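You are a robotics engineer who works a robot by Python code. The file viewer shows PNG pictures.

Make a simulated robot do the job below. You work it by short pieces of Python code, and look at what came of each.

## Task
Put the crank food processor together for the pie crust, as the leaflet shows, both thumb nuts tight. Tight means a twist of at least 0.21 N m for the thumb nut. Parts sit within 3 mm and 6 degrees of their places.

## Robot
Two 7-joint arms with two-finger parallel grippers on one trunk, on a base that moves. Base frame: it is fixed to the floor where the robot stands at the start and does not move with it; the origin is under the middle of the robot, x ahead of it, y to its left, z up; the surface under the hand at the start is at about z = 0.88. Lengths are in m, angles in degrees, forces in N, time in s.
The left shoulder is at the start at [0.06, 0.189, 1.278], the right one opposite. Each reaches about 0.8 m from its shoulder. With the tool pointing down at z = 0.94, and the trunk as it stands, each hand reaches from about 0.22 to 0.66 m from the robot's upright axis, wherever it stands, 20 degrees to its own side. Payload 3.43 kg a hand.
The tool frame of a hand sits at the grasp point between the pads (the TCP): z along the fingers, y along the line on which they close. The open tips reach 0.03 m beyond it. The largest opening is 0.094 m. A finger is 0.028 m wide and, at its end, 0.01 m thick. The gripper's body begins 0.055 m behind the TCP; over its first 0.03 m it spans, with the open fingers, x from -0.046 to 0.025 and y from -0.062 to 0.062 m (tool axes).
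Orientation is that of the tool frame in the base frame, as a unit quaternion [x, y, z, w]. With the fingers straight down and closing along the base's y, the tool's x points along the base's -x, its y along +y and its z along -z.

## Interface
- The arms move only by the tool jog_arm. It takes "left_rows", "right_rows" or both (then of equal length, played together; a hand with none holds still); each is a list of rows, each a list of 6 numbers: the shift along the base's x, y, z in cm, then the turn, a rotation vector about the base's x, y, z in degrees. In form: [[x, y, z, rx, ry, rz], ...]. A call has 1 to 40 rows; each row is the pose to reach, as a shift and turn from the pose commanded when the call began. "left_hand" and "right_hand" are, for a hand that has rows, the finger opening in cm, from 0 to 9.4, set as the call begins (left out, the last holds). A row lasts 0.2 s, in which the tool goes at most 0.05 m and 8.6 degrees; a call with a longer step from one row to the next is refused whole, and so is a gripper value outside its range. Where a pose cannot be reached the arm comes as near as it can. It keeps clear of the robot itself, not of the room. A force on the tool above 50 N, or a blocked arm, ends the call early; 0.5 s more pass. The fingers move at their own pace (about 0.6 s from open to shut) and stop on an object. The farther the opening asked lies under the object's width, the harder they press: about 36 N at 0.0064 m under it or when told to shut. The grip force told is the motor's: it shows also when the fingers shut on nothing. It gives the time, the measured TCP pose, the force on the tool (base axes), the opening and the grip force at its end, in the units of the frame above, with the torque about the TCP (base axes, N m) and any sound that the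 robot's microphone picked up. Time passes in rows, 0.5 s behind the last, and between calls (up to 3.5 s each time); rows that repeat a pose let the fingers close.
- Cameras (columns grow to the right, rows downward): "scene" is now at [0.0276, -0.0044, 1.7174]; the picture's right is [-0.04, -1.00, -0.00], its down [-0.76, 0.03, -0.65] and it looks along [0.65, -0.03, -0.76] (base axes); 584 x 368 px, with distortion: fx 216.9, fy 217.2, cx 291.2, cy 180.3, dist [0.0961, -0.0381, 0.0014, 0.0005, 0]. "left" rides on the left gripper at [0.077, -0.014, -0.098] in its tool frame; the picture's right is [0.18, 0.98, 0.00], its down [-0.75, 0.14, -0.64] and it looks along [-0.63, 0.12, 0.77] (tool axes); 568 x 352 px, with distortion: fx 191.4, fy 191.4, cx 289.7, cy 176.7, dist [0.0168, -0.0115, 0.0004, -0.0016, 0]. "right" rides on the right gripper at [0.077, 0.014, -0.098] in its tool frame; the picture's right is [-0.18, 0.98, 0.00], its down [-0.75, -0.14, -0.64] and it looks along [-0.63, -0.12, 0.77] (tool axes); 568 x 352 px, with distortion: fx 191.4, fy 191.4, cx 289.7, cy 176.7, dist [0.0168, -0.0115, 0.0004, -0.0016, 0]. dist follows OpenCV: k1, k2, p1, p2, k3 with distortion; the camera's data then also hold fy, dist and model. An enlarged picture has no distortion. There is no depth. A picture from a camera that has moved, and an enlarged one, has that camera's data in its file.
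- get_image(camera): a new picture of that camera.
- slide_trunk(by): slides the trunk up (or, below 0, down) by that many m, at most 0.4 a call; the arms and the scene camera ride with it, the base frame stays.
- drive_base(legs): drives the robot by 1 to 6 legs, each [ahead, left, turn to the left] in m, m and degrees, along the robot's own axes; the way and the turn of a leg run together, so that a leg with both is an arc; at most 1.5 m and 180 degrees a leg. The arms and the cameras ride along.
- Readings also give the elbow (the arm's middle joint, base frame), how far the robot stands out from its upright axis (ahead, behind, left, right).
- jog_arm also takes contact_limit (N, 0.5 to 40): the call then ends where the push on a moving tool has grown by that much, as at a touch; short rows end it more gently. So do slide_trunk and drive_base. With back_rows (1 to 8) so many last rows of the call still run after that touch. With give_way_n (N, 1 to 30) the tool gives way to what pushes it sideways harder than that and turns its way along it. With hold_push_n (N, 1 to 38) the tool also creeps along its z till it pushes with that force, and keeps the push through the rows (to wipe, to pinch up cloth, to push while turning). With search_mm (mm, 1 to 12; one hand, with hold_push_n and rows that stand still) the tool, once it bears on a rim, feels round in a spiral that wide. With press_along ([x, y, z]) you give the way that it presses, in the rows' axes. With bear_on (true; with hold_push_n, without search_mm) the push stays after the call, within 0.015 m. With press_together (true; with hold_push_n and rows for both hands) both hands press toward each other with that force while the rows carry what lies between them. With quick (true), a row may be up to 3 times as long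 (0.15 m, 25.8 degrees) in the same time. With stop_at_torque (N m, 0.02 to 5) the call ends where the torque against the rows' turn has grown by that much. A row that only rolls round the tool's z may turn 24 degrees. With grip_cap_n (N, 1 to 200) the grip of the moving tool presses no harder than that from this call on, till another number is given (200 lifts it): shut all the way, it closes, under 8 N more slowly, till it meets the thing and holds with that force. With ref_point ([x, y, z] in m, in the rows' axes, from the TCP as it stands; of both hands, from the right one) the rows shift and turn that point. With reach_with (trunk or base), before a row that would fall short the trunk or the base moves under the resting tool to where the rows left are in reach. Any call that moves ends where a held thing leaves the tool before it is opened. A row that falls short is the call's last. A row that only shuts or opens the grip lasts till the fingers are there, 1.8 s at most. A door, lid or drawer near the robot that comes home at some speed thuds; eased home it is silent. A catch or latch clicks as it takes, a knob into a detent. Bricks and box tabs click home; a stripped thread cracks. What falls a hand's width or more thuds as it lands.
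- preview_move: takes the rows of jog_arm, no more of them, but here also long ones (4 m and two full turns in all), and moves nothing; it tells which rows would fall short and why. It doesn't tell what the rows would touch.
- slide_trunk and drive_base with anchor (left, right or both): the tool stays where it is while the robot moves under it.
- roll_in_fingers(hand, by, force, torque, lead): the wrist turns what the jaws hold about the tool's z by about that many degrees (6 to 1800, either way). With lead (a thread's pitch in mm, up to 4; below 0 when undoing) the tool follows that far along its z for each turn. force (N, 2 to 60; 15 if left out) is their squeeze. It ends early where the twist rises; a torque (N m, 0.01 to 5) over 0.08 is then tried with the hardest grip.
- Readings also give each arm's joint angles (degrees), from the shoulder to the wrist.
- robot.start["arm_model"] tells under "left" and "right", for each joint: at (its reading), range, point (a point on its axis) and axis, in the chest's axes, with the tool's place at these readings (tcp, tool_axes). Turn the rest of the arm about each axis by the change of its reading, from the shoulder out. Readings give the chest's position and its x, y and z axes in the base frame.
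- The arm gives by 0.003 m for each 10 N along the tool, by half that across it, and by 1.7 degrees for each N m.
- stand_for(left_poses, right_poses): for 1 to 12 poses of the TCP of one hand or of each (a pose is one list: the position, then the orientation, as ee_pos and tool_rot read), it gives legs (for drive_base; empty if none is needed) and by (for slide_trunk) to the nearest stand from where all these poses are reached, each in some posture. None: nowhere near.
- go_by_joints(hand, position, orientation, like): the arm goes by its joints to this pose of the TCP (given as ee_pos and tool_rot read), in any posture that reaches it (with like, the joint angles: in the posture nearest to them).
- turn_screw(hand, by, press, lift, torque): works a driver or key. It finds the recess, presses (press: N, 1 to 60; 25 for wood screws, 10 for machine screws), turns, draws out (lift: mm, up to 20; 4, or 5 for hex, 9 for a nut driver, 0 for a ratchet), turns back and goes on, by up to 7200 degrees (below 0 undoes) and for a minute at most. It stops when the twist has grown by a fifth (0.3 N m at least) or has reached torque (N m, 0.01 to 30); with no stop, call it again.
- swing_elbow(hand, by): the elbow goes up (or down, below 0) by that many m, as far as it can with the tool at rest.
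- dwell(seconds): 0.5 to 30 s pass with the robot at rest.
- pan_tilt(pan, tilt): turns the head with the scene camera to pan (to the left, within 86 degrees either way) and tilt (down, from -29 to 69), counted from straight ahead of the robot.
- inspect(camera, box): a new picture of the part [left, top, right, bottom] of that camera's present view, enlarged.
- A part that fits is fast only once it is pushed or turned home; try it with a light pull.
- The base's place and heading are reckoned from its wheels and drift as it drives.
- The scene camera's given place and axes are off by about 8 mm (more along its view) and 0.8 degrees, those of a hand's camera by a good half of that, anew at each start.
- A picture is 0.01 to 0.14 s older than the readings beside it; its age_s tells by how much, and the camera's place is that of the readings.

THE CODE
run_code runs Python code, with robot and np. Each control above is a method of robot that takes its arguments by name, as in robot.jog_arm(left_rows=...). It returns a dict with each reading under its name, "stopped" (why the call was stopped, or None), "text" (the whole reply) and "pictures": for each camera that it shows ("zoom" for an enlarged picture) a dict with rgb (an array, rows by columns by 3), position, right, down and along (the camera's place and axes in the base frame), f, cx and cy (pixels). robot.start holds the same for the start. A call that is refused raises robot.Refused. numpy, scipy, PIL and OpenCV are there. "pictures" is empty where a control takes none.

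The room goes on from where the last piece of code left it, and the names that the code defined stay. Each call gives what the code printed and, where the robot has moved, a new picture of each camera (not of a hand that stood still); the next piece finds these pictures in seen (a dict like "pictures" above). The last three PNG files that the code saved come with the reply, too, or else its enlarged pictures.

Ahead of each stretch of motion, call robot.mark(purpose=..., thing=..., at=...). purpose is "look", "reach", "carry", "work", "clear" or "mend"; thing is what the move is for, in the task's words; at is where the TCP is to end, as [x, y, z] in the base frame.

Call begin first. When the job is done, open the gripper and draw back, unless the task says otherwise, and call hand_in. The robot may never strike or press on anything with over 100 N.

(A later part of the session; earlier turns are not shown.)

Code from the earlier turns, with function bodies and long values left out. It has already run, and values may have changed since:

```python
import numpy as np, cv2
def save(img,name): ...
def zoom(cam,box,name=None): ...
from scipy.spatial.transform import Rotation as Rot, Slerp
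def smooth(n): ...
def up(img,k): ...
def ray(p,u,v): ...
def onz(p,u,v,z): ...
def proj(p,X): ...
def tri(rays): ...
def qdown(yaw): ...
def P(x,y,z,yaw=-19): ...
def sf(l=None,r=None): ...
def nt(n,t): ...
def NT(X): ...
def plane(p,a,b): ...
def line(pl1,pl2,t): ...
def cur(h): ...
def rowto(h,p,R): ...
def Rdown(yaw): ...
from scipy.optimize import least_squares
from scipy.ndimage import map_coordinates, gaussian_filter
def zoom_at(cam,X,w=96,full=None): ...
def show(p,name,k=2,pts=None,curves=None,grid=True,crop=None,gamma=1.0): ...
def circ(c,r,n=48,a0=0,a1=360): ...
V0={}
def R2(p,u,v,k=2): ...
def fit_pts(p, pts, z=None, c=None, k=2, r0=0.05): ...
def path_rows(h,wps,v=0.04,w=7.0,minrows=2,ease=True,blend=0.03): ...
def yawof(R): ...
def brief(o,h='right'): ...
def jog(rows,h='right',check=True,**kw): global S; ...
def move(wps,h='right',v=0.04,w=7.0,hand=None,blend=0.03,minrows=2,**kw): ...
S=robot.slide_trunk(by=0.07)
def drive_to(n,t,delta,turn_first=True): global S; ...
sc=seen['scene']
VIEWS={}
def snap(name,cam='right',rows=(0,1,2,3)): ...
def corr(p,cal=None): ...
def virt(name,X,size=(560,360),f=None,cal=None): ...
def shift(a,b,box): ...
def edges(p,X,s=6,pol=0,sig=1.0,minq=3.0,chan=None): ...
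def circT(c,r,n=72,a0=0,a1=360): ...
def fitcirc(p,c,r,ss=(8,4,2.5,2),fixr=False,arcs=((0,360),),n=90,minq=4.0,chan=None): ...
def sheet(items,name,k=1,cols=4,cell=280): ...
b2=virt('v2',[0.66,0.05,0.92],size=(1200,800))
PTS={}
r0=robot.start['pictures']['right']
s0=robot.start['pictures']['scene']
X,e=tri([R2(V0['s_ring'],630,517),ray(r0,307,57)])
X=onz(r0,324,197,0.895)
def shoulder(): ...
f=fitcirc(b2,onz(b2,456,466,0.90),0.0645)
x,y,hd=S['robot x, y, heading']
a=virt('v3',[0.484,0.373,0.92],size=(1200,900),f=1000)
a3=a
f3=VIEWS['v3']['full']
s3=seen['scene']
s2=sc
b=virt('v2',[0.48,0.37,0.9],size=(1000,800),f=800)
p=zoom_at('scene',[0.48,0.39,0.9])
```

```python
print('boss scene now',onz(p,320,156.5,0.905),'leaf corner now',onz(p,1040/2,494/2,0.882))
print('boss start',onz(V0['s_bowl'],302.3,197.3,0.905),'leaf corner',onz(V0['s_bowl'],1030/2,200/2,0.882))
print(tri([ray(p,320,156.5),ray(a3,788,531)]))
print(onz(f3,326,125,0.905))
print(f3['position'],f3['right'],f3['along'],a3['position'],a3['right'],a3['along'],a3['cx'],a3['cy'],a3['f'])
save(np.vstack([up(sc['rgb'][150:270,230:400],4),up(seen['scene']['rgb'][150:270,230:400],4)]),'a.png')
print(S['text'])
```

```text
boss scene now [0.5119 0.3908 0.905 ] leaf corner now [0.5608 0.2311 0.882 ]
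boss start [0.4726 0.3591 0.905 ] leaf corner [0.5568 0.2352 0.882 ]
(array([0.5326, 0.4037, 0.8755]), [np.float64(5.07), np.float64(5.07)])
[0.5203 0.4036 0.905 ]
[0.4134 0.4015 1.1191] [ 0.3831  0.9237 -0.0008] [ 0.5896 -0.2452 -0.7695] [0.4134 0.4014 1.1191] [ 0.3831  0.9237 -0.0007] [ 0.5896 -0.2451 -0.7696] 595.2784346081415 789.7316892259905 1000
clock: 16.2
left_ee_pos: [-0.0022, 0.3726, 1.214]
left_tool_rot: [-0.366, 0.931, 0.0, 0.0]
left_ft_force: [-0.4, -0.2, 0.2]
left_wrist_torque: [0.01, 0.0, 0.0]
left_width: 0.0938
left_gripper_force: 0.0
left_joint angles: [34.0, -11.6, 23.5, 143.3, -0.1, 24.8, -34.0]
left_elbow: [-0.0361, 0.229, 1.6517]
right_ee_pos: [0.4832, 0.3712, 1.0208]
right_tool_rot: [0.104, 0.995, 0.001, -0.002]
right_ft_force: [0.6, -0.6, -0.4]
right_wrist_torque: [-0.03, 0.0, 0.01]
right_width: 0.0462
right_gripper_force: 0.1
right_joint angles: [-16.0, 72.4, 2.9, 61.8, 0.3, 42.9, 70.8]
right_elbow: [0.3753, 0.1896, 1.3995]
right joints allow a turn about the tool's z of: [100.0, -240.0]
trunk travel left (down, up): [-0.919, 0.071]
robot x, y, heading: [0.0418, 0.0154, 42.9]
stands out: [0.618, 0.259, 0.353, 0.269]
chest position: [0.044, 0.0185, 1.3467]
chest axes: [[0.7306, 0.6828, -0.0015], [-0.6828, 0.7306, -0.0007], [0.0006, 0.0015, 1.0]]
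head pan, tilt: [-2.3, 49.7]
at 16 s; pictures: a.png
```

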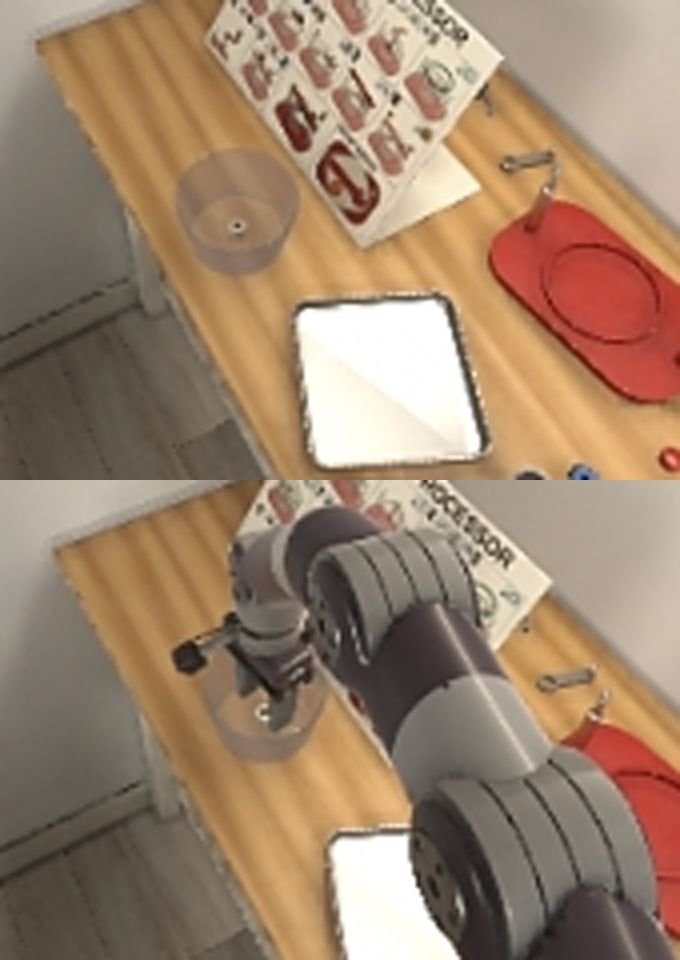

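```python
a3=virt('v3',[0.521,0.404,0.92],size=(1200,900),f=1000)
fb=fitcirc(a3,[0.522,0.4035,0.905],0.0085,arcs=((100,290),));print('boss',fb['c'],fb['r'],fb['rms'],fb['frac'])
ff=fitcirc(a3,[0.522,0.4035,0.885],0.054,ss=(12,6,3,2),minq=1.5);print('floor',ff['c'],ff['r'],ff['rms'],ff['frac'])
for z in (0.955,0.96,0.965):
    fr=fitcirc(a3,[0.522,0.4035,z],0.072,ss=(16,8,3,2),minq=1.5);print('rim',fr['c'],fr['r'],fr['rms'],fr['frac'])
show(a3,'a.png',k=1,curves=[circ(f['c'],f['r']) for f in (fb,ff,fr)])
# finger tips in the tool frame
def toolpose(p):
    M=np.stack([p['right'],p['down'],p['along']],1)
    return p['position'],M
f0=robot.start['pictures']['right']
Rt=Rot.from_quat(robot.start['right_tool_rot']).as_matrix()
L=[];Pp=[]
for k in VIEWS:
    s=VIEWS[k]['S'];f=VIEWS[k]['full'];Rt=Rot.from_quat(s['right_tool_rot']).as_matrix()
    L.append(Rt.T@toolpose(f)[1]);Pp.append(Rt.T@(f['position']-np.array(s['right_ee_pos'])))
print(np.array(L),np.array(Pp))
```

```text
boss [0.523  0.4031 0.905 ] 0.009007035088089593 0.14115437137013256 1.0
floor [0.5226 0.4029 0.885 ] 0.056858034175749965 0.42890345369146227 0.43333333333333335
rim [0.5245 0.4027 0.955 ] 0.07373619481673807 0.4597111268520607 0.37777777777777777
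rim [0.5211 0.4027 0.96  ] 0.0714770149532858 0.47830449345228904 0.3888888888888889
rim [0.5237 0.4026 0.965 ] 0.07320779833965803 0.4649174949607699 0.6444444444444445
[[[-0.1835 -0.7562 -0.628 ]
  [ 0.983  -0.141  -0.1175]
  [ 0.0003 -0.6389  0.7693]]

 [[-0.1868 -0.7528 -0.6311]
  [ 0.9824 -0.1433 -0.1199]
  [-0.0002 -0.6425  0.7663]]

 [[-0.1838 -0.7539 -0.6308]
  [ 0.983  -0.14   -0.1192]
  [ 0.0016 -0.642   0.7667]]] [[ 0.0752  0.0145 -0.0981]
 [ 0.0775  0.0167 -0.097 ]
 [ 0.075   0.0154 -0.098 ]]
at 16 s; pictures: a.png
```

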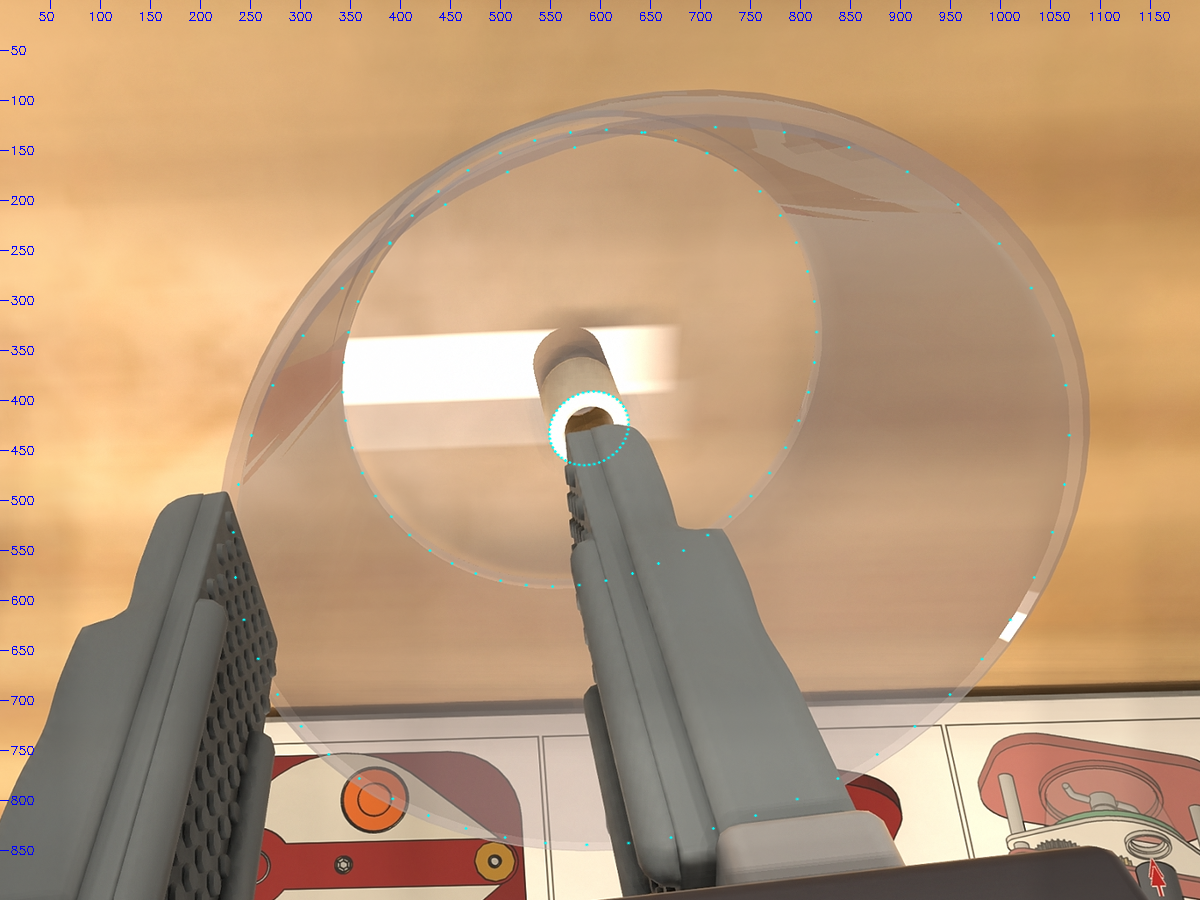

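```python
o=robot.get_image(camera='right');print(o.keys());print(o['text'])
print({k:v for k,v in o['pictures']['right'].items() if k!='rgb'})
print({k:v for k,v in S['pictures']['right'].items() if k!='rgb'})
print({k:v for k,v in seen['right'].items() if k!='rgb'})
for s in (robot.start,S):
    f=s['pictures']['right'];Rt=Rot.from_quat(s['right_tool_rot']).as_matrix()
    print(Rt.T@toolpose(f)[1],Rt.T@(f['position']-np.array(s['right_ee_pos'])))
print([tuple(t['position']) for t in VIEWS['v3']['tiles'][:4]],set(tuple(t['position']) for t in VIEWS['v3']['tiles']))
```

```text
dict_keys(['stopped', 'text', 'taken', 'pictures'])
taken
{'position': array([0.4134, 0.4014, 1.1191]), 'right': array([ 0.3831,  0.9237, -0.0007]), 'down': array([ 0.7111, -0.2944,  0.6385]), 'along': array([ 0.5896, -0.2451, -0.7696]), 'f': 191.4, 'cx': 289.7, 'cy': 176.7, 'fy': 191.4, 'dist': array([ 0.0168, -0.0115,  0.0004, -0.0016,  0.    ]), 'model': 'radial', 'age_s': 0.12}
Traceback (most recent call last):
  File "code30", line 4, in <module>
    print({k:v for k,v in S['pictures']['right'].items() if k!='rgb'})
                          ~~~~~~~~~~~~~^^^^^^^^^
KeyError: 'right'
at 16 s; pictures: none, as the robot has not moved
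```

```python
print(S['pictures'].keys())
print({k:v for k,v in seen['right'].items() if k!='rgb'})
s=robot.start
for h in ('right','left'):
    f=s['pictures'][h];Rt=Rot.from_quat(s[h+'_tool_rot']).as_matrix()
    print(Rt.T@toolpose(f)[1],Rt.T@(f['position']-np.array(s[h+'_ee_pos'])))
print(set(tuple(map(float,t['position'])) for t in VIEWS['v3']['tiles']))
AM=robot.start['arm_model']['right']
def fk(J):
    Rr=np.eye(3);tt=np.zeros(3)
    for q,q0,pt,ax in zip(J,AM['at'],AM['point'],AM['axis']):
        ax=np.array(ax)/np.linalg.norm(ax);Ri=Rot.from_rotvec(ax*np.radians(q-q0)).as_matrix();ti=np.array(pt)-Ri@pt
        tt=Rr@ti+tt;Rr=Rr@Ri
    return Rr@AM['tcp']+tt,Rr@np.array(AM['tool_axes']).T
for k in VIEWS:
    s=VIEWS[k]['S'];f=VIEWS[k]['full'];p_,R_=fk(s['right_joint angles']);C=np.array(s['chest axes']).T
    pf=C@p_+s['chest position']
    print(k,'fk',pf,'read',s['right_ee_pos'],'cam in fk tool',(C@R_).T@(f['position']-pf))
```

```text
dict_keys([])
{'position': array([0.4134, 0.4014, 1.1191]), 'right': array([ 0.3831,  0.9237, -0.0007]), 'down': array([ 0.7111, -0.2944,  0.6385]), 'along': array([ 0.5896, -0.2451, -0.7696]), 'f': 191.4, 'cx': 289.7, 'cy': 176.7, 'fy': 191.4, 'dist': array([ 0.0168, -0.0115,  0.0004, -0.0016,  0.    ]), 'model': 'radial', 'age_s': 0.12}
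[[-0.187  -0.7527 -0.6313]
 [ 0.9823 -0.1442 -0.119 ]
 [-0.0015 -0.6424  0.7663]] [ 0.0761  0.0159 -0.0971]
[[ 0.1839 -0.7543 -0.6302]
 [ 0.9829  0.1403  0.1188]
 [-0.0012 -0.6413  0.7673]] [ 0.0771 -0.0135 -0.0956]
{(0.4134, 0.4014, 1.1191)}
v1 fk [ 0.548  -0.1475  1.2457] read [0.5498, -0.1461, 1.245] cam in fk tool [ 0.0731  0.0143 -0.0973]
v2 fk [0.527  0.0533 1.1322] read [0.5289, 0.0535, 1.1321] cam in fk tool [ 0.0754  0.0166 -0.0972]
v3 fk [0.4837 0.3697 1.0222] read [0.4832, 0.3712, 1.0208] cam in fk tool [ 0.0756  0.0165 -0.0967]
at 16 s; pictures: none, as the robot has not moved
```

```python
S=robot.dwell(seconds=0.5);brief(S)
f=robot.get_image(camera='right')['pictures']['right']
print(f['position'],f['along'],f['right'])
Rt=Rot.from_quat(S['right_tool_rot']).as_matrix()
print(Rt.T@toolpose(f)[1],Rt.T@(f['position']-np.array(S['right_ee_pos'])),S['chest position'],S['chest axes'])
t=zoom('right',[272,88,367,147]); t0_=[x for x in VIEWS['v3']['tiles']][2*8+4]
print(t['cx'],t0_['cx'],t['cy'],t0_['cy'])
print(shift(t0_,t,(100,10,500,180)))
```

```text
t 16.7 stop: None | pos [0.4835, 0.3709, 1.0207] yaw -11.82 z [-0.0036  0.0044] F [0.2, -0.3, 0.0] T [0.0, 0.01, 0.0] w 0.0462 g 0.0 J [-15.9, 72.3, 3.0, 62.0, 0.4, 42.7, 70.6] chest z 1.3467
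[0.4136 0.401  1.1191] [ 0.59   -0.2436 -0.7698] [0.3827 0.9239 0.001 ]
[[-0.1853 -0.7536 -0.6308]
 [ 0.9827 -0.141  -0.1203]
 [ 0.0017 -0.642   0.7666]] [ 0.075   0.0155 -0.098 ] [0.044, 0.0186, 1.3467] [[0.7306, 0.6828, -0.0015], [-0.6828, 0.7306, -0.0007], [0.0006, 0.0015, 1.0]]
105.9 105.9 527.8 527.8
(array([111.3671,  -4.2296], dtype=float32), 0.6231549525812032)
at 17 s; pictures: scene, 340_zoom.png
```

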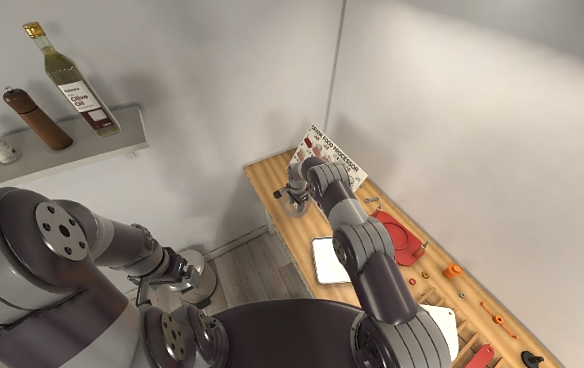

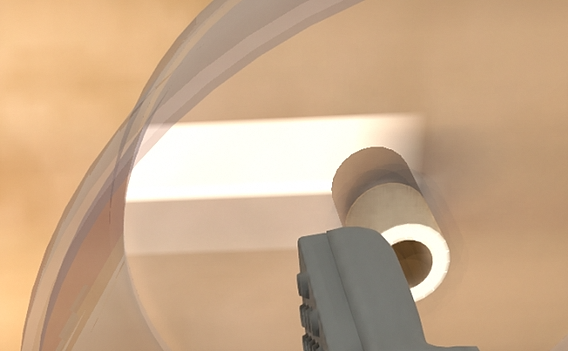

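```python
def snapat(name,Xs,cam='right',nx=2,ny=2,w=95):
    full=robot.get_image(camera=cam)['pictures'][cam]; tiles=[];done=set()
    for X in np.atleast_2d(Xs):
        u,v=proj(corr(full) if cam=='right' else full,X)[0]; h=int(round(w*352/568))
        for j in range(ny):
            for i in range(nx):
                l=int(np.clip(u-w/2+(i-(nx-1)/2)*w*0.8,0,568-w)); t=int(np.clip(v-h/2+(j-(ny-1)/2)*h*0.78,0,352-h))
                if (l,t) in done: continue
                done.add((l,t)); tiles.append(zoom(cam,[l,t,l+w,t+h]))
    if name in VIEWS and np.allclose(VIEWS[name]['full']['position'],full['position']) and VIEWS[name]['S']['clock']==S['clock']: VIEWS[name]['tiles']+=tiles
    else: VIEWS[name]=dict(full=full,tiles=tiles,S=dict((k,v) for k,v in S.items() if k!='pictures'))
    return VIEWS[name]
snapat('v3b',[0.53,0.42,0.92],nx=3,ny=3)
a=virt('v3b',[0.53,0.42,0.92],size=(1200,900),f=1000);show(a,'a.png',k=1)
save(up(VIEWS['v3b']['full']['rgb'],2),'b.png')
p=zoom_at('scene',[0.5,0.41,0.9]);show(p,'c.png')
```

```text
at 17 s; pictures: a.png, b.png, c.png
```

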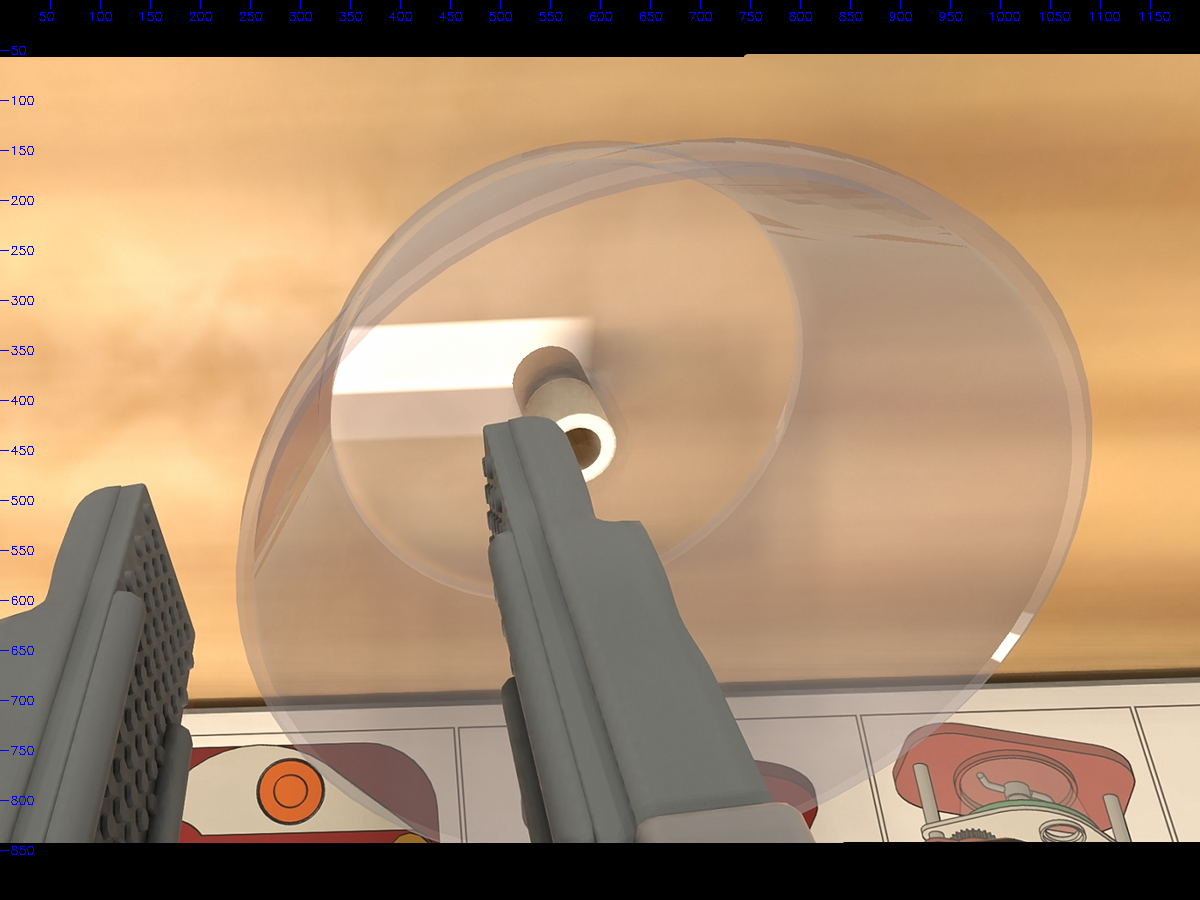

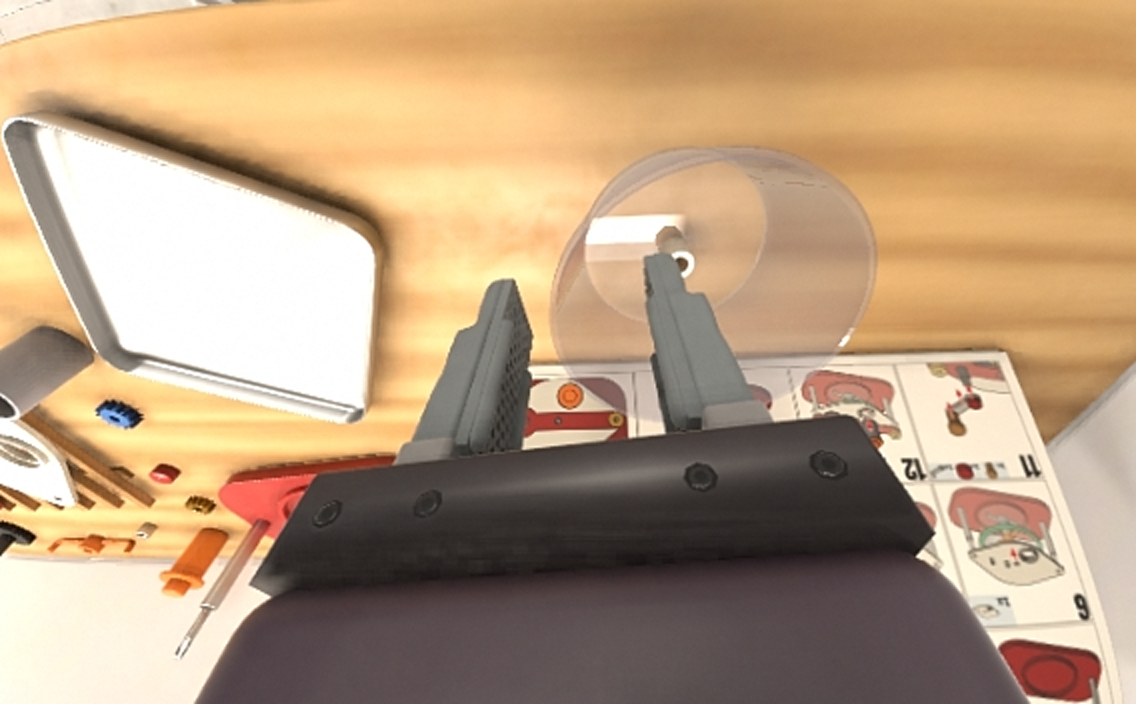

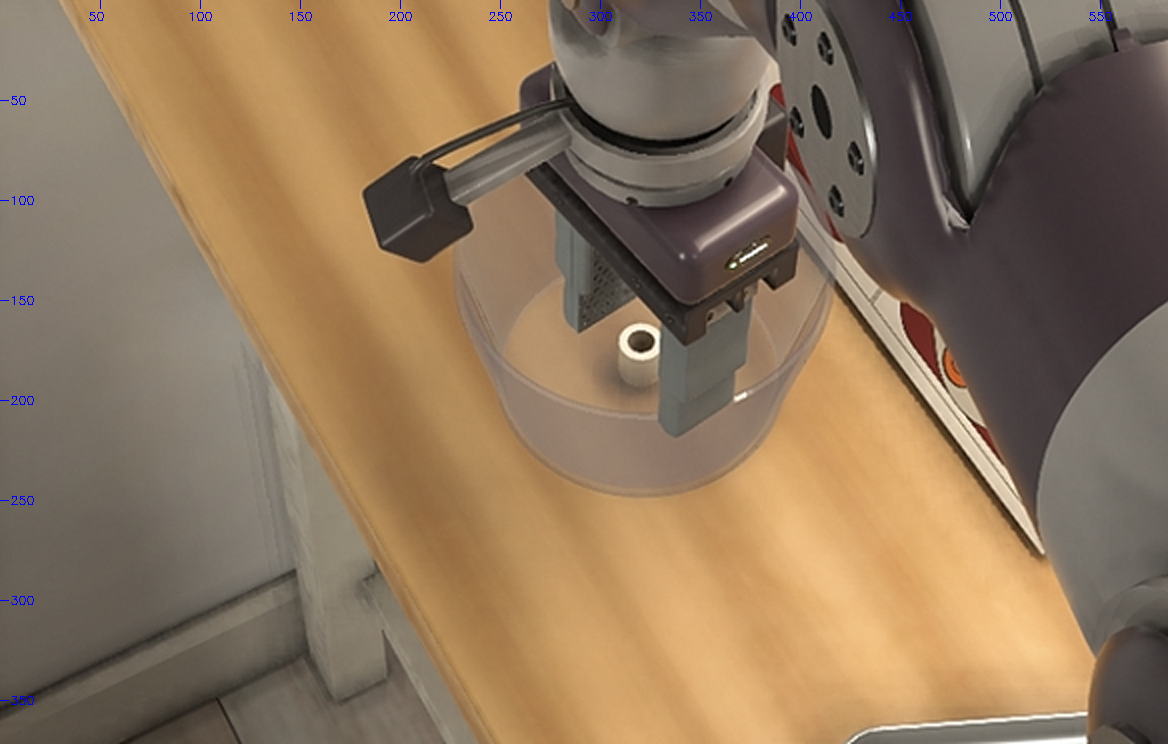

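```python
fb=fitcirc(a,onz(a,582,447,0.905),0.009,arcs=((20,200),),fixr=True);print(fb['c'],fb['frac'])
S=robot.dwell(seconds=1.5);brief(S)
snapat('v3c',[0.54,0.425,0.92],nx=3,ny=3)
a=virt('v3c',[0.53,0.42,0.92],size=(1200,900),f=1000);show(a,'a.png',k=1)
```

```text
[0.5365 0.4163 0.905 ] 1.0
t 18.2 stop: None | pos [0.4835, 0.3709, 1.0208] yaw -11.82 z [-0.0036  0.0044] F [0.1, 0.8, 0.2] T [-0.01, 0.01, 0.02] w 0.0462 g 0.1 J [-15.9, 72.3, 3.0, 62.0, 0.4, 42.6, 70.6] chest z 1.3467
at 18 s; pictures: scene, a.png
```

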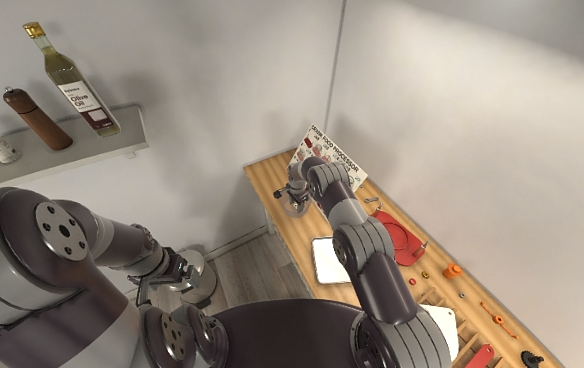

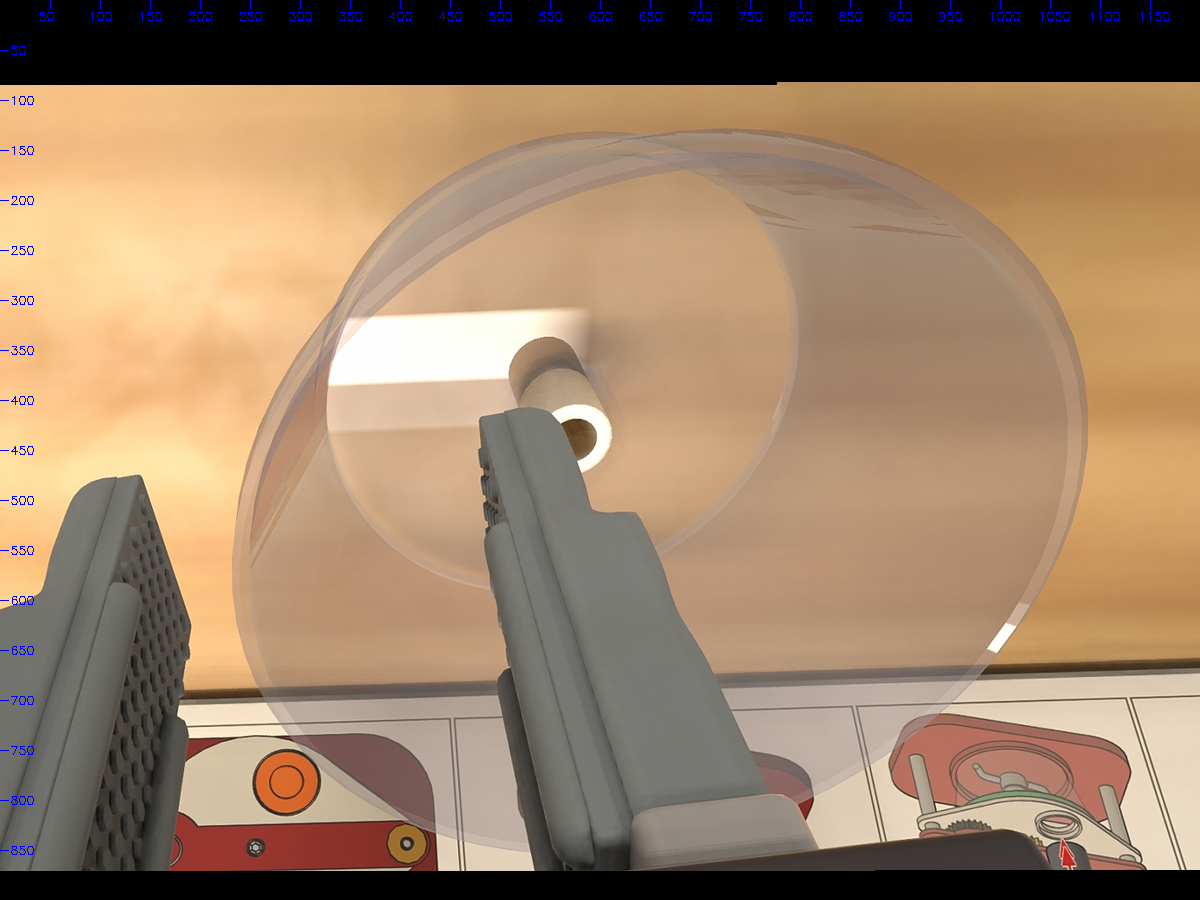

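```python
for k in ('v3','v3b','v3c'):
    f=VIEWS[k]['full'];print(k,f['position'],f['right'],f['along'],f['age_s'],set(tuple(map(float,np.r_[t['position'],t['along']])) for t in VIEWS[k]['tiles']))
    q=virt(k,[0.53,0.42,0.92],size=(1200,900),f=1000);print(q['cx'],q['cy'])
print(shift(VIEWS['v3b']['full'],VIEWS['v3c']['full'],(10,50,200,220)),shift(VIEWS['v3']['full'],VIEWS['v3c']['full'],(10,50,200,220)),shift(VIEWS['v3b']['full'],VIEWS['v3c']['full'],(275,70,440,170)))
```

```text
v3 [0.4134 0.4015 1.1191] [ 0.3831  0.9237 -0.0008] [ 0.5896 -0.2452 -0.7695] 0.11 {(0.4134, 0.4014, 1.1191, 0.5896, -0.2451, -0.7696)}
314.88388722972354 678.551884752234
v3b [0.4136 0.401  1.1191] [0.3827 0.9239 0.001 ] [ 0.59   -0.2436 -0.7698] 0.094 {(0.4136, 0.401, 1.1191, 0.59, -0.2436, -0.7698)}
315.1420752773967 679.7466173636104
v3c [0.412  0.4011 1.1176] [0.3843 0.9233 0.0007] [ 0.5897 -0.245  -0.7696] 0.122 {(0.412, 0.4011, 1.1176, 0.5897, -0.245, -0.7696)}
311.2370594436519 671.0012630749115
(array([-0.0765, -0.0781], dtype=float32), 0.9991551401014039) (array([-1.304 , -0.0005], dtype=float32), 0.9889722346014155) (array([ 0.0009, -0.0475], dtype=float32), 0.9986115671797894)
at 18 s; pictures: none, as the robot has not moved
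```

```python
Ls=[]
for k in VIEWS:
    s=VIEWS[k]['S'];f=VIEWS[k]['full'];Rt=Rot.from_quat(s['right_tool_rot']).as_matrix();Ls.append(Rt.T@toolpose(f)[1])
M0=Rot.from_matrix(np.array(Ls)).mean().as_matrix();P0=np.array([0.077,0.014,-0.098]);print(M0)
CAL=np.zeros(6)
def campose(s,cal=None,dp=None):
    cal=CAL if cal is None else cal
    Rt=Rot.from_quat(s['right_tool_rot']); pt=np.array(s['right_ee_pos'])
    if dp is not None: Rt=Rot.from_rotvec(dp[3:])*Rt; pt=pt+dp[:3]
    M=Rt.as_matrix()@Rot.from_rotvec(cal[3:]).as_matrix()@M0
    return pt+Rt.apply(P0+cal[:3]),M
def corr(p,s=None,cal=None,dp=None):
    q=dict(p); s=s or p.get('S') or S
    q['position'],M=campose(s,cal,dp); q['right'],q['down'],q['along']=M.T; q['S']=s
    return q
def virt(name,X,size=(560,360),f=1150.):
    V=VIEWS[name]; q=corr({},V['S']); q['f']=f;q['cx']=0;q['cy']=0
    u,v=proj(q,X)[0]; q['cx']=size[0]/2-u; q['cy']=size[1]/2-v
    acc=np.zeros((size[1],size[0],3),np.float32);W=np.zeros((size[1],size[0]),np.float32)
    for t in V['tiles']:
        s=f/t['f']; A=np.array([[s,0,q['cx']-s*t['cx']],[0,s,q['cy']-s*t['cy']]])
        h,w=t['rgb'].shape[:2]
        if A[0,2]>size[0] or A[1,2]>size[1] or A[0,2]+s*w<0 or A[1,2]+s*h<0: continue
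        wt=(np.outer(np.minimum(np.arange(h),np.arange(h)[::-1]).clip(0,40)/40,np.minimum(np.arange(w),np.arange(w)[::-1]).clip(0,40)/40)**2).astype(np.float32)
        im=cv2.warpAffine(t['rgb'].astype(np.float32),A,size,flags=cv2.INTER_CUBIC,borderMode=cv2.BORDER_REPLICATE); ww=cv2.warpAffine(wt,A,size)
        acc+=im*ww[...,None];W+=ww
    q['rgb']=np.clip(acc/np.maximum(W,1e-6)[...,None],0,255).astype(np.uint8); q['view']=name
    return q
FE={ # name: centre guess, radius
 'blue':([0.4959,-0.0874,0.8886],0.0038),'sp1':([0.6491,-0.2952,0.8913],0.0075),'lidhole':([0.5504,-0.2743,0.8998],0.005),
 'pusher':([0.6943,-0.234,0.940],0.02),'Lsh':([0.7224,0.0969,0.9877],0.008),'ring':([0.6963,-0.0037,0.900],0.0636),'boss':([0.487,0.376,0.905],0.009),'crank':([0.808,0.1722,0.8888],0.0125)}
items=[];OBS=[]
for nm,(c,r) in FE.items():
    for k in ('v1','v2'):
        p=virt(k,c,size=(560,480)); f=fitcirc(p,c,r,ss=(10,5,3,2)); f['name']=nm;f['view']=k;OBS.append(f)
        items.append((p,[circ(f['c'],f['r'],32)],f"{nm} {k} {f['frac']:.2f}",f['c']));print(nm,k,f['c'],round(f['r'],4),round(f['frac'],2))
sheet(items,'a.png',cols=4,cell=300)
```

```text
[[-0.1853 -0.7539 -0.6303]
 [ 0.9827 -0.1415 -0.1197]
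 [ 0.0011 -0.6416  0.7671]]
blue v1 [ 0.4961 -0.0882  0.8886] 0.0044 1.0
blue v2 [ 0.4966 -0.0888  0.8886] 0.0026 0.57
sp1 v1 [ 0.6493 -0.2947  0.8913] 0.0062 0.56
sp1 v2 [ 0.6498 -0.2981  0.8913] 0.0064 0.61
lidhole v1 [ 0.5502 -0.2756  0.8998] 0.0049 1.0
lidhole v2 [ 0.5517 -0.2787  0.8998] 0.0049 1.0
pusher v1 [ 0.6946 -0.235   0.94  ] 0.0228 0.89
pusher v2 [ 0.6957 -0.2359  0.94  ] 0.0227 0.74
Lsh v1 [0.7237 0.0958 0.9877] 0.008 0.88
Lsh v2 [0.7247 0.0949 0.9877] 0.0078 0.8
ring v1 [ 0.7006 -0.0041  0.9   ] 0.0643 0.51
ring v2 [ 0.6973 -0.0062  0.9   ] 0.0636 0.49
boss v1 [0.486  0.3756 0.905 ] 0.0092 1.0
boss v2 [0.4862 0.3732 0.905 ] 0.0092 0.91
crank v1 [0.8059 0.1703 0.8888] 0.0099 0.46
crank v2 [0.808  0.1715 0.8888] 0.0097 0.56
at 18 s; pictures: a.png
```

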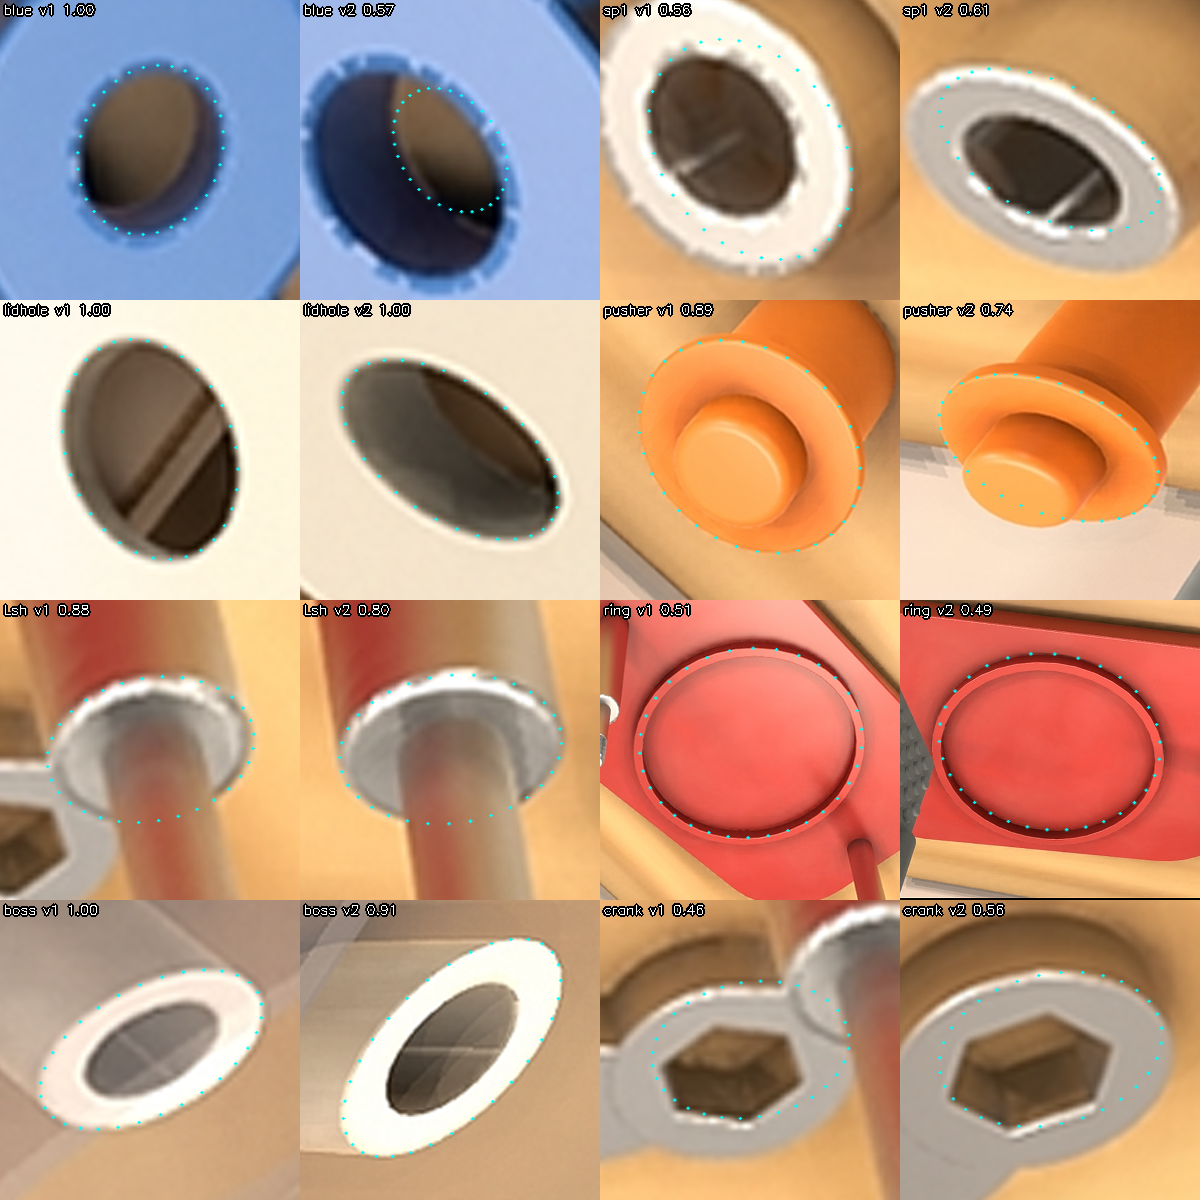

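```python
def T2W(s,x): return np.array(s['right_ee_pos'])+Rot.from_quat(s['right_tool_rot']).apply(x)
def W2T(s,X): return Rot.from_quat(s['right_tool_rot']).inv().apply(np.array(X)-np.array(s['right_ee_pos']))
ims=[];FT={}
for k in ('v2','v3'):
    s=VIEWS[k]['S'];w=s['right_width'];row=[]
    for sg in (-1,1):
        X=T2W(s,[0.014,sg*w/2,0.03]);p=virt(k,X,size=(150,150));FT[k,sg]=p
        row.append(show(p,None,k=4,pts=[X,T2W(s,[0.014,sg*w/2,0.02]),T2W(s,[0.004,sg*w/2,0.03])]))
    ims.append(np.hstack(row))
save(np.vstack(ims),'a.png')
s=VIEWS['v3']['S'];w=s['right_width']
p=virt('v3',T2W(s,[0,0,0.01]),size=(900,700));show(p,'b.png',k=1.4,pts=[T2W(s,[x,sg*w/2,z]) for x in(-.014,.014) for sg in (-1,1) for z in (0.03,0.02,0,-0.02)])
```

```text
at 18 s; pictures: a.png, b.png
```

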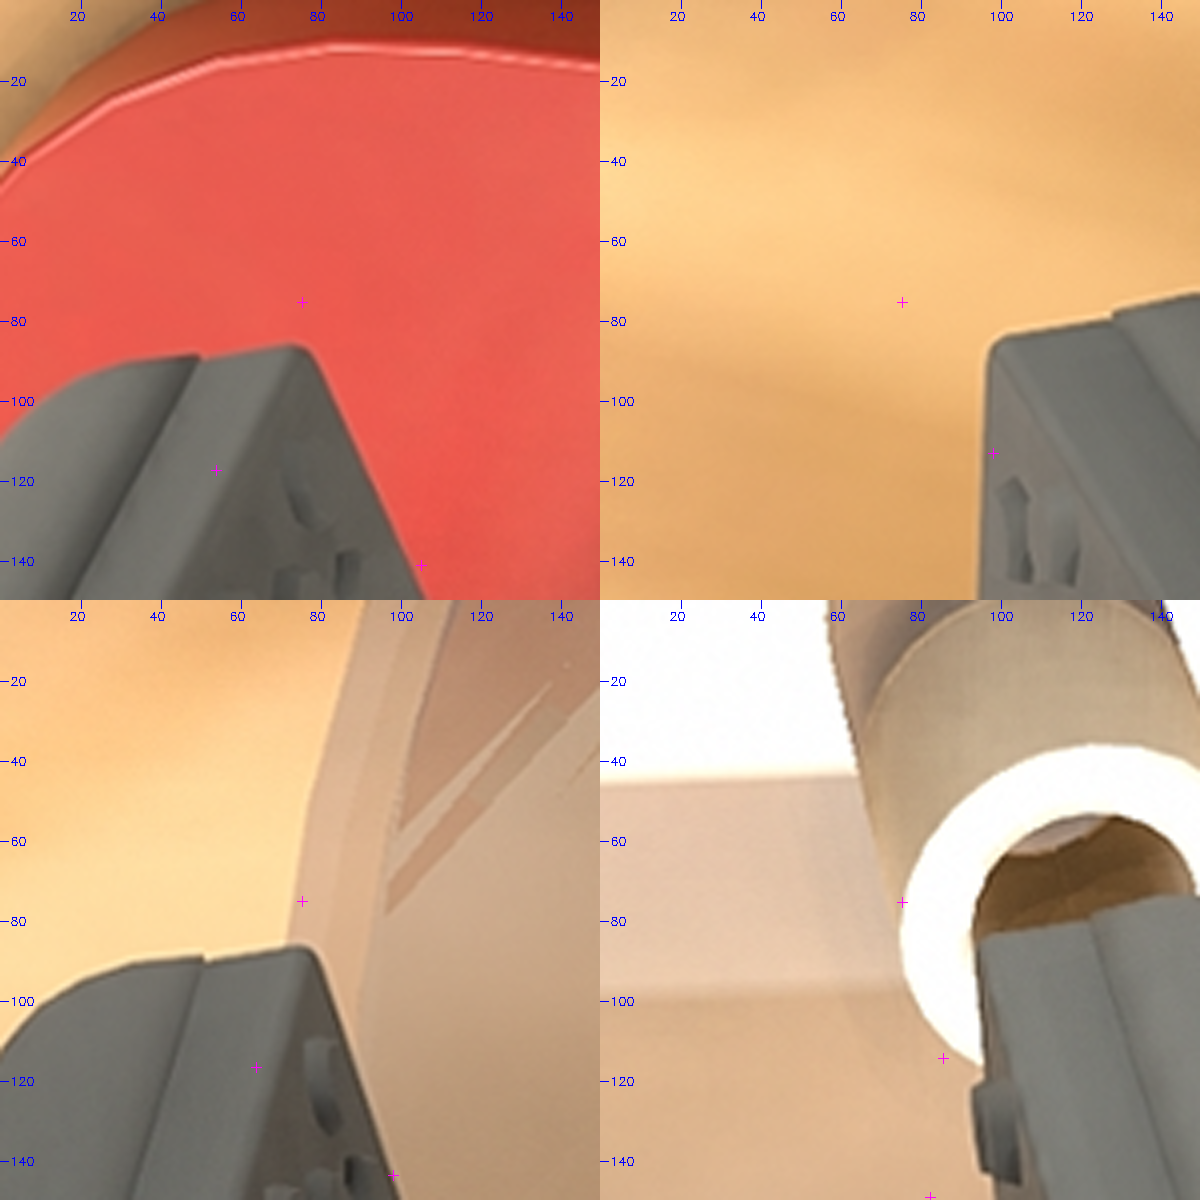

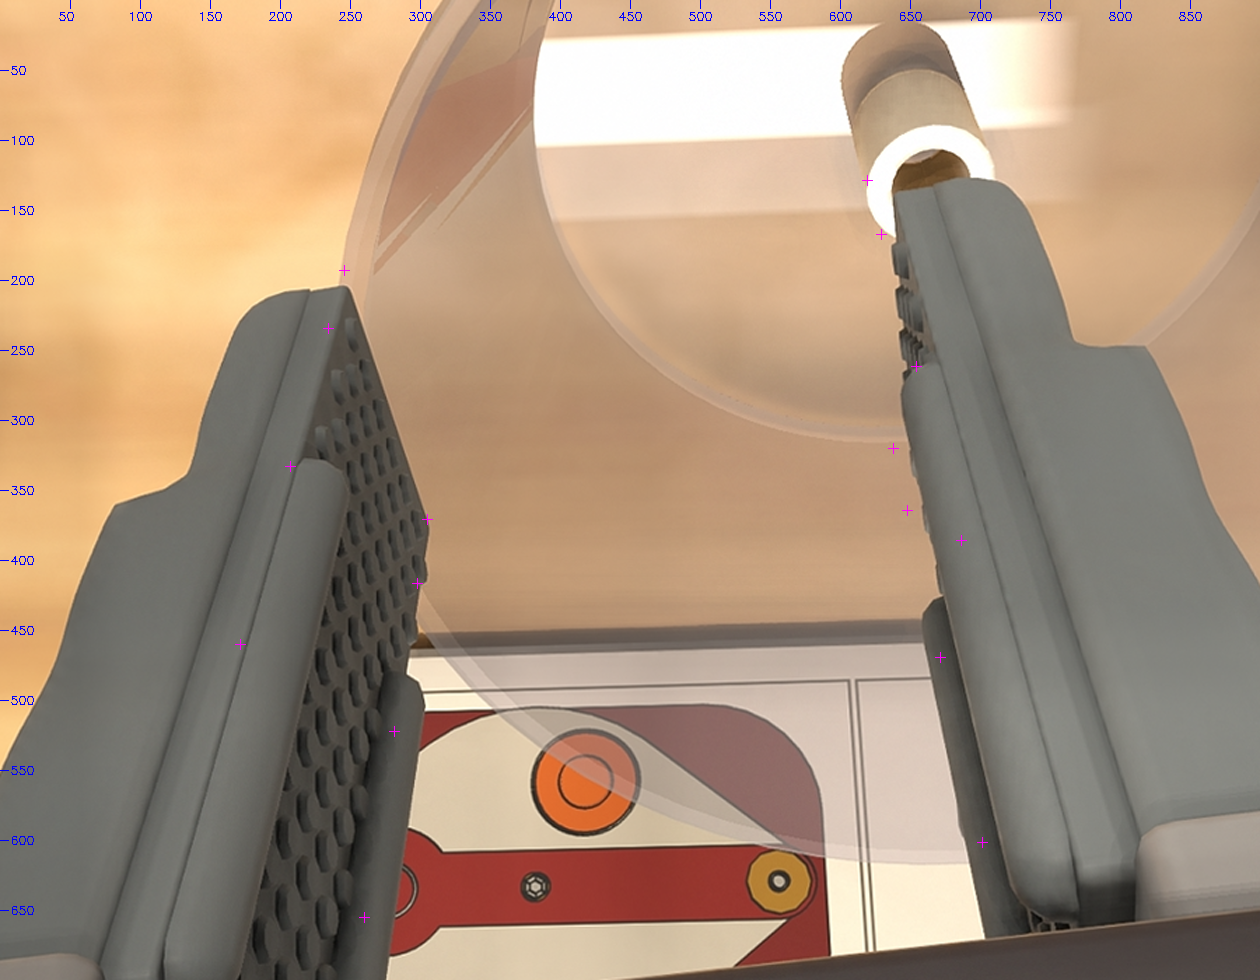

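```python
def hough(p,c,r,rng=0.004,step=0.0003,arcs=((0,360),),chan=None,cap=25,sig=1.2,n=72):
    c=np.array(c,float);L=[circT(c,r,max(8,int(n*(b-a)/360)),a,b) for a,b in arcs]
    X=np.concatenate([l[0] for l in L]);Tn=np.concatenate([l[1] for l in L])
    q=proj(p,X);t=proj(p,X+1e-4*Tn)-q;t/=np.linalg.norm(t,axis=1)[:,None];nr=np.stack([t[:,1],-t[:,0]],1)
    nr*=np.sign(((proj(p,c+(X-c)*1.01)-q)*nr).sum(1))[:,None]
    G=gaussian_filter(p['rgb'].astype(np.float32),(sig,sig,0));gy,gx=np.gradient(G,axis=(0,1))
    ds=np.arange(-rng,rng+1e-9,step);D=np.array([[a,b,0] for a in ds for b in ds])
    Q=proj(p,(X[None]+D[:,None]).reshape(-1,3)).reshape(len(D),len(X),2)
    g=np.stack([map_coordinates(gx[...,k],[Q[...,1],Q[...,0]],order=1)*nr[:,0]+map_coordinates(gy[...,k],[Q[...,1],Q[...,0]],order=1)*nr[:,1] for k in range(3)],-1)
    m=np.linalg.norm(g,axis=2) if chan is None else np.clip(-(g@np.array(chan)),0,None)
    return c+D[np.sqrt(np.minimum(m,cap)).mean(1).argmax()]
def findc(p,c,r,rng=0.004,arcs=((0,360),),chan=None,fixr=False,**kw):
    c2=hough(p,c,r,rng,max(0.00015,rng/16),arcs,chan)
    return fitcirc(p,c2,r,ss=(3,2.5,2),arcs=arcs,fixr=fixr,**kw)
BAO=[];STAND={'v1':0,'v2':0,'v3':1,'v3b':1,'v3c':1}
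def addobs(p,name,X=None,uv=None,sig=0.7):
    u,v=proj(p,X)[0] if uv is None else uv
    global BAO
    BAO=[o for o in BAO if not(o[0]==p['view'] and o[1]==name)]
    BAO.append((p['view'],name,(u-p['cx'])/p['f'],(v-p['cy'])/p['f'],sig))
    if X is not None and name not in LM: LM[name]=np.array(X,float)
LM={}
FE={'blue':([0.4959,-0.0874,0.8886],0.0044),'sp1':([0.6491,-0.2952,0.8913],0.0078),'lidhole':([0.5504,-0.2743,0.8998],0.0049),
 'pusher':([0.6943,-0.234,0.940],0.0228),'Lsh':([0.7224,0.0969,0.9877],0.008),'boss0':([0.487,0.376,0.905],0.0092),'crank':([0.808,0.1722,0.8888],0.0115),'ring':([0.6993,-0.0047,0.900],0.0643)}
items=[]
for nm,(c,r) in FE.items():
    for k in ('v1','v2'):
        p=virt(k,c,size=(560,480)); f=findc(p,c,r,rng=0.005)
        items.append((p,[circ(f['c'],f['r'],32)],f"{nm} {k} {f['frac']:.2f}",f['c']));print(nm,k,f['c'],round(f['r'],4),round(f['frac'],2))
        if nm!='ring': addobs(p,nm,f['c'])
p=virt('v3',FE['blue'][0],size=(560,480)); f=findc(p,[0.4994,-0.082,0.8886],0.0044,rng=0.006);items.append((p,[circ(f['c'],f['r'],32)],'blue v3',f['c']));addobs(p,'blue',f['c'])
sheet(items,'a.png',cols=6,cell=220)
FING=[('v2',-1,(76.5,85)),('v2',1,(96,84)),('v3',-1,(77,85)),('v3',1,(93,84))]
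FOBS=[(sg,VIEWS[k]['S']['right_width'],(uv[0]-FT[k,sg]['cx'])/1150,(uv[1]-FT[k,sg]['cy'])/1150) for k,sg,uv in FING]
def BA(sp=0.0004,sa=0.06,verbose=True):
    global CAL,DP,ODO
    names=[n for n in LM if sum(o[1]==n for o in BAO)>=2];obs=[o for o in BAO if o[1] in names]
    vs=sorted(set(o[0] for o in obs));st=sorted(set(STAND[v] for v in vs))[1:]
    def unpack(x):
        i=9;L=x[i:i+3*len(names)].reshape(-1,3);i+=3*len(names);D=x[i:i+6*len(vs)].reshape(-1,6);i+=6*len(vs);return x[:6],x[6:9],L,D,x[i:].reshape(-1,3)
    def res(x):
        cal,fg,L,D,O=unpack(x);r=[];cp={v:campose(VIEWS[v]['S'],cal,D[i]) for i,v in enumerate(vs)}
        for v,n,a,b,sg in obs:
            X=L[names.index(n)]
            if STAND[v] in st:
                o=O[st.index(STAND[v])];c0=np.array([0.7,0,0]);X=Rot.from_rotvec([0,0,o[2]]).apply(X-c0)+c0+[o[0],o[1],0]
            c=cp[v][1].T@(X-cp[v][0]);r+=[(c[0]/c[2]-a)*1150/sg,(c[1]/c[2]-b)*1150/sg]
        M=Rot.from_rotvec(cal[3:]).as_matrix()@M0
        for sg,w,a,b in FOBS:
            c=M.T@(np.array([0.014+fg[0],sg*(w/2+fg[1]),0.03+fg[2]])-P0-cal[:3]);r+=[(c[0]/c[2]-a)*1150/0.8,(c[1]/c[2]-b)*1150/0.8]
        r+=list(cal[:3]/0.004)+list(cal[3:]/0.008)+[fg[0]/0.001,fg[1]/0.002,fg[2]/0.0007]
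        r+=list((D[:,:3]/sp).ravel())+list((D[:,3:]/np.radians(sa)).ravel())+list((O/[0.02,0.02,0.02]).ravel())
        return np.array(r)
    x0=np.r_[CAL,np.zeros(3),np.ravel([LM[n] for n in names]),np.zeros(6*len(vs)+3*len(st))]
    s=least_squares(res,x0,x_scale=1e-3,loss='soft_l1',f_scale=2.0);cal,fg,L,D,O=unpack(s.x);C=np.linalg.inv(s.jac.T@s.jac)
    CAL=cal.copy();DP=dict(zip(vs,D));ODO=dict(zip(st,O))
    for n,X in zip(names,L): LM[n]=X
    if verbose:
        sd=np.sqrt(np.diag(C));print('cal mm',cal[:3]*1000,'+-',sd[:3]*1000,'deg',np.degrees(cal[3:]),'+-',np.degrees(sd[3:6]),'finger',fg*1000,'chi2',(s.fun**2).sum(),'dof',len(s.fun)-len(s.x))
        print('pose corr',{v:np.r_[d[:3]*1000,np.degrees(d[3:])].round(2).tolist() for v,d in zip(vs,D)});print('odo',ODO)
        r=s.fun[:2*len(obs)].reshape(-1,2);print('big',[(o[0],o[1],x.round(1).tolist()) for o,x in zip(obs,r) if np.abs(x).max()>2])
        print({n:LM[n].round(4).tolist() for n in names})
BA()
```

```text
blue v1 [ 0.4961 -0.0882  0.8886] 0.0044 1.0
blue v2 [ 0.4974 -0.0913  0.8886] 0.0044 0.98
sp1 v1 [ 0.6492 -0.2964  0.8913] 0.0077 1.0
sp1 v2 [ 0.6513 -0.2996  0.8913] 0.0081 1.0
lidhole v1 [ 0.5502 -0.2756  0.8998] 0.0049 1.0
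lidhole v2 [ 0.5517 -0.2787  0.8998] 0.0049 1.0
pusher v1 [ 0.6946 -0.235   0.94  ] 0.0228 0.9
pusher v2 [ 0.6957 -0.2359  0.94  ] 0.0227 0.74
Lsh v1 [0.7237 0.0958 0.9877] 0.008 0.88
Lsh v2 [0.7247 0.095  0.9877] 0.0079 0.69
boss0 v1 [0.486  0.3756 0.905 ] 0.0092 1.0
boss0 v2 [0.4862 0.3732 0.905 ] 0.0092 0.91
crank v1 [0.8095 0.1707 0.8888] 0.0126 0.76
crank v2 [0.8106 0.1698 0.8888] 0.0126 0.81
ring v1 [ 0.7016 -0.0055  0.9   ] 0.0645 0.49
ring v2 [ 0.7035 -0.0078  0.9   ] 0.0648 0.47
cal mm [-0.0057 -0.9172  1.5517] +- [1.1427 0.3973 0.8801] deg [ 0.1291  0.1835 -0.0637] +- [0.1388 0.2175 0.0872] finger [-0.1982  0.7558 -0.0466] chi2 3.4620730083941273 dof 17
pose corr {'v1': [-0.06, 0.02, 0.09, 0.0, -0.0, 0.04], 'v2': [0.06, -0.02, -0.1, 0.01, 0.01, -0.03], 'v3': [0.0, -0.0, 0.01, -0.0, -0.0, 0.0]}
odo {1: array([-0.0009,  0.0096, -0.002 ])}
big []
{'blue': [0.4961, -0.0915, 0.8906], 'sp1': [0.6486, -0.2977, 0.8932], 'lidhole': [0.5501, -0.2773, 0.9016], 'pusher': [0.6947, -0.2368, 0.9389], 'Lsh': [0.723, 0.0935, 0.986], 'boss0': [0.4852, 0.3711, 0.9029], 'crank': [0.8082, 0.1678, 0.8872]}
at 18 s; pictures: a.png
```

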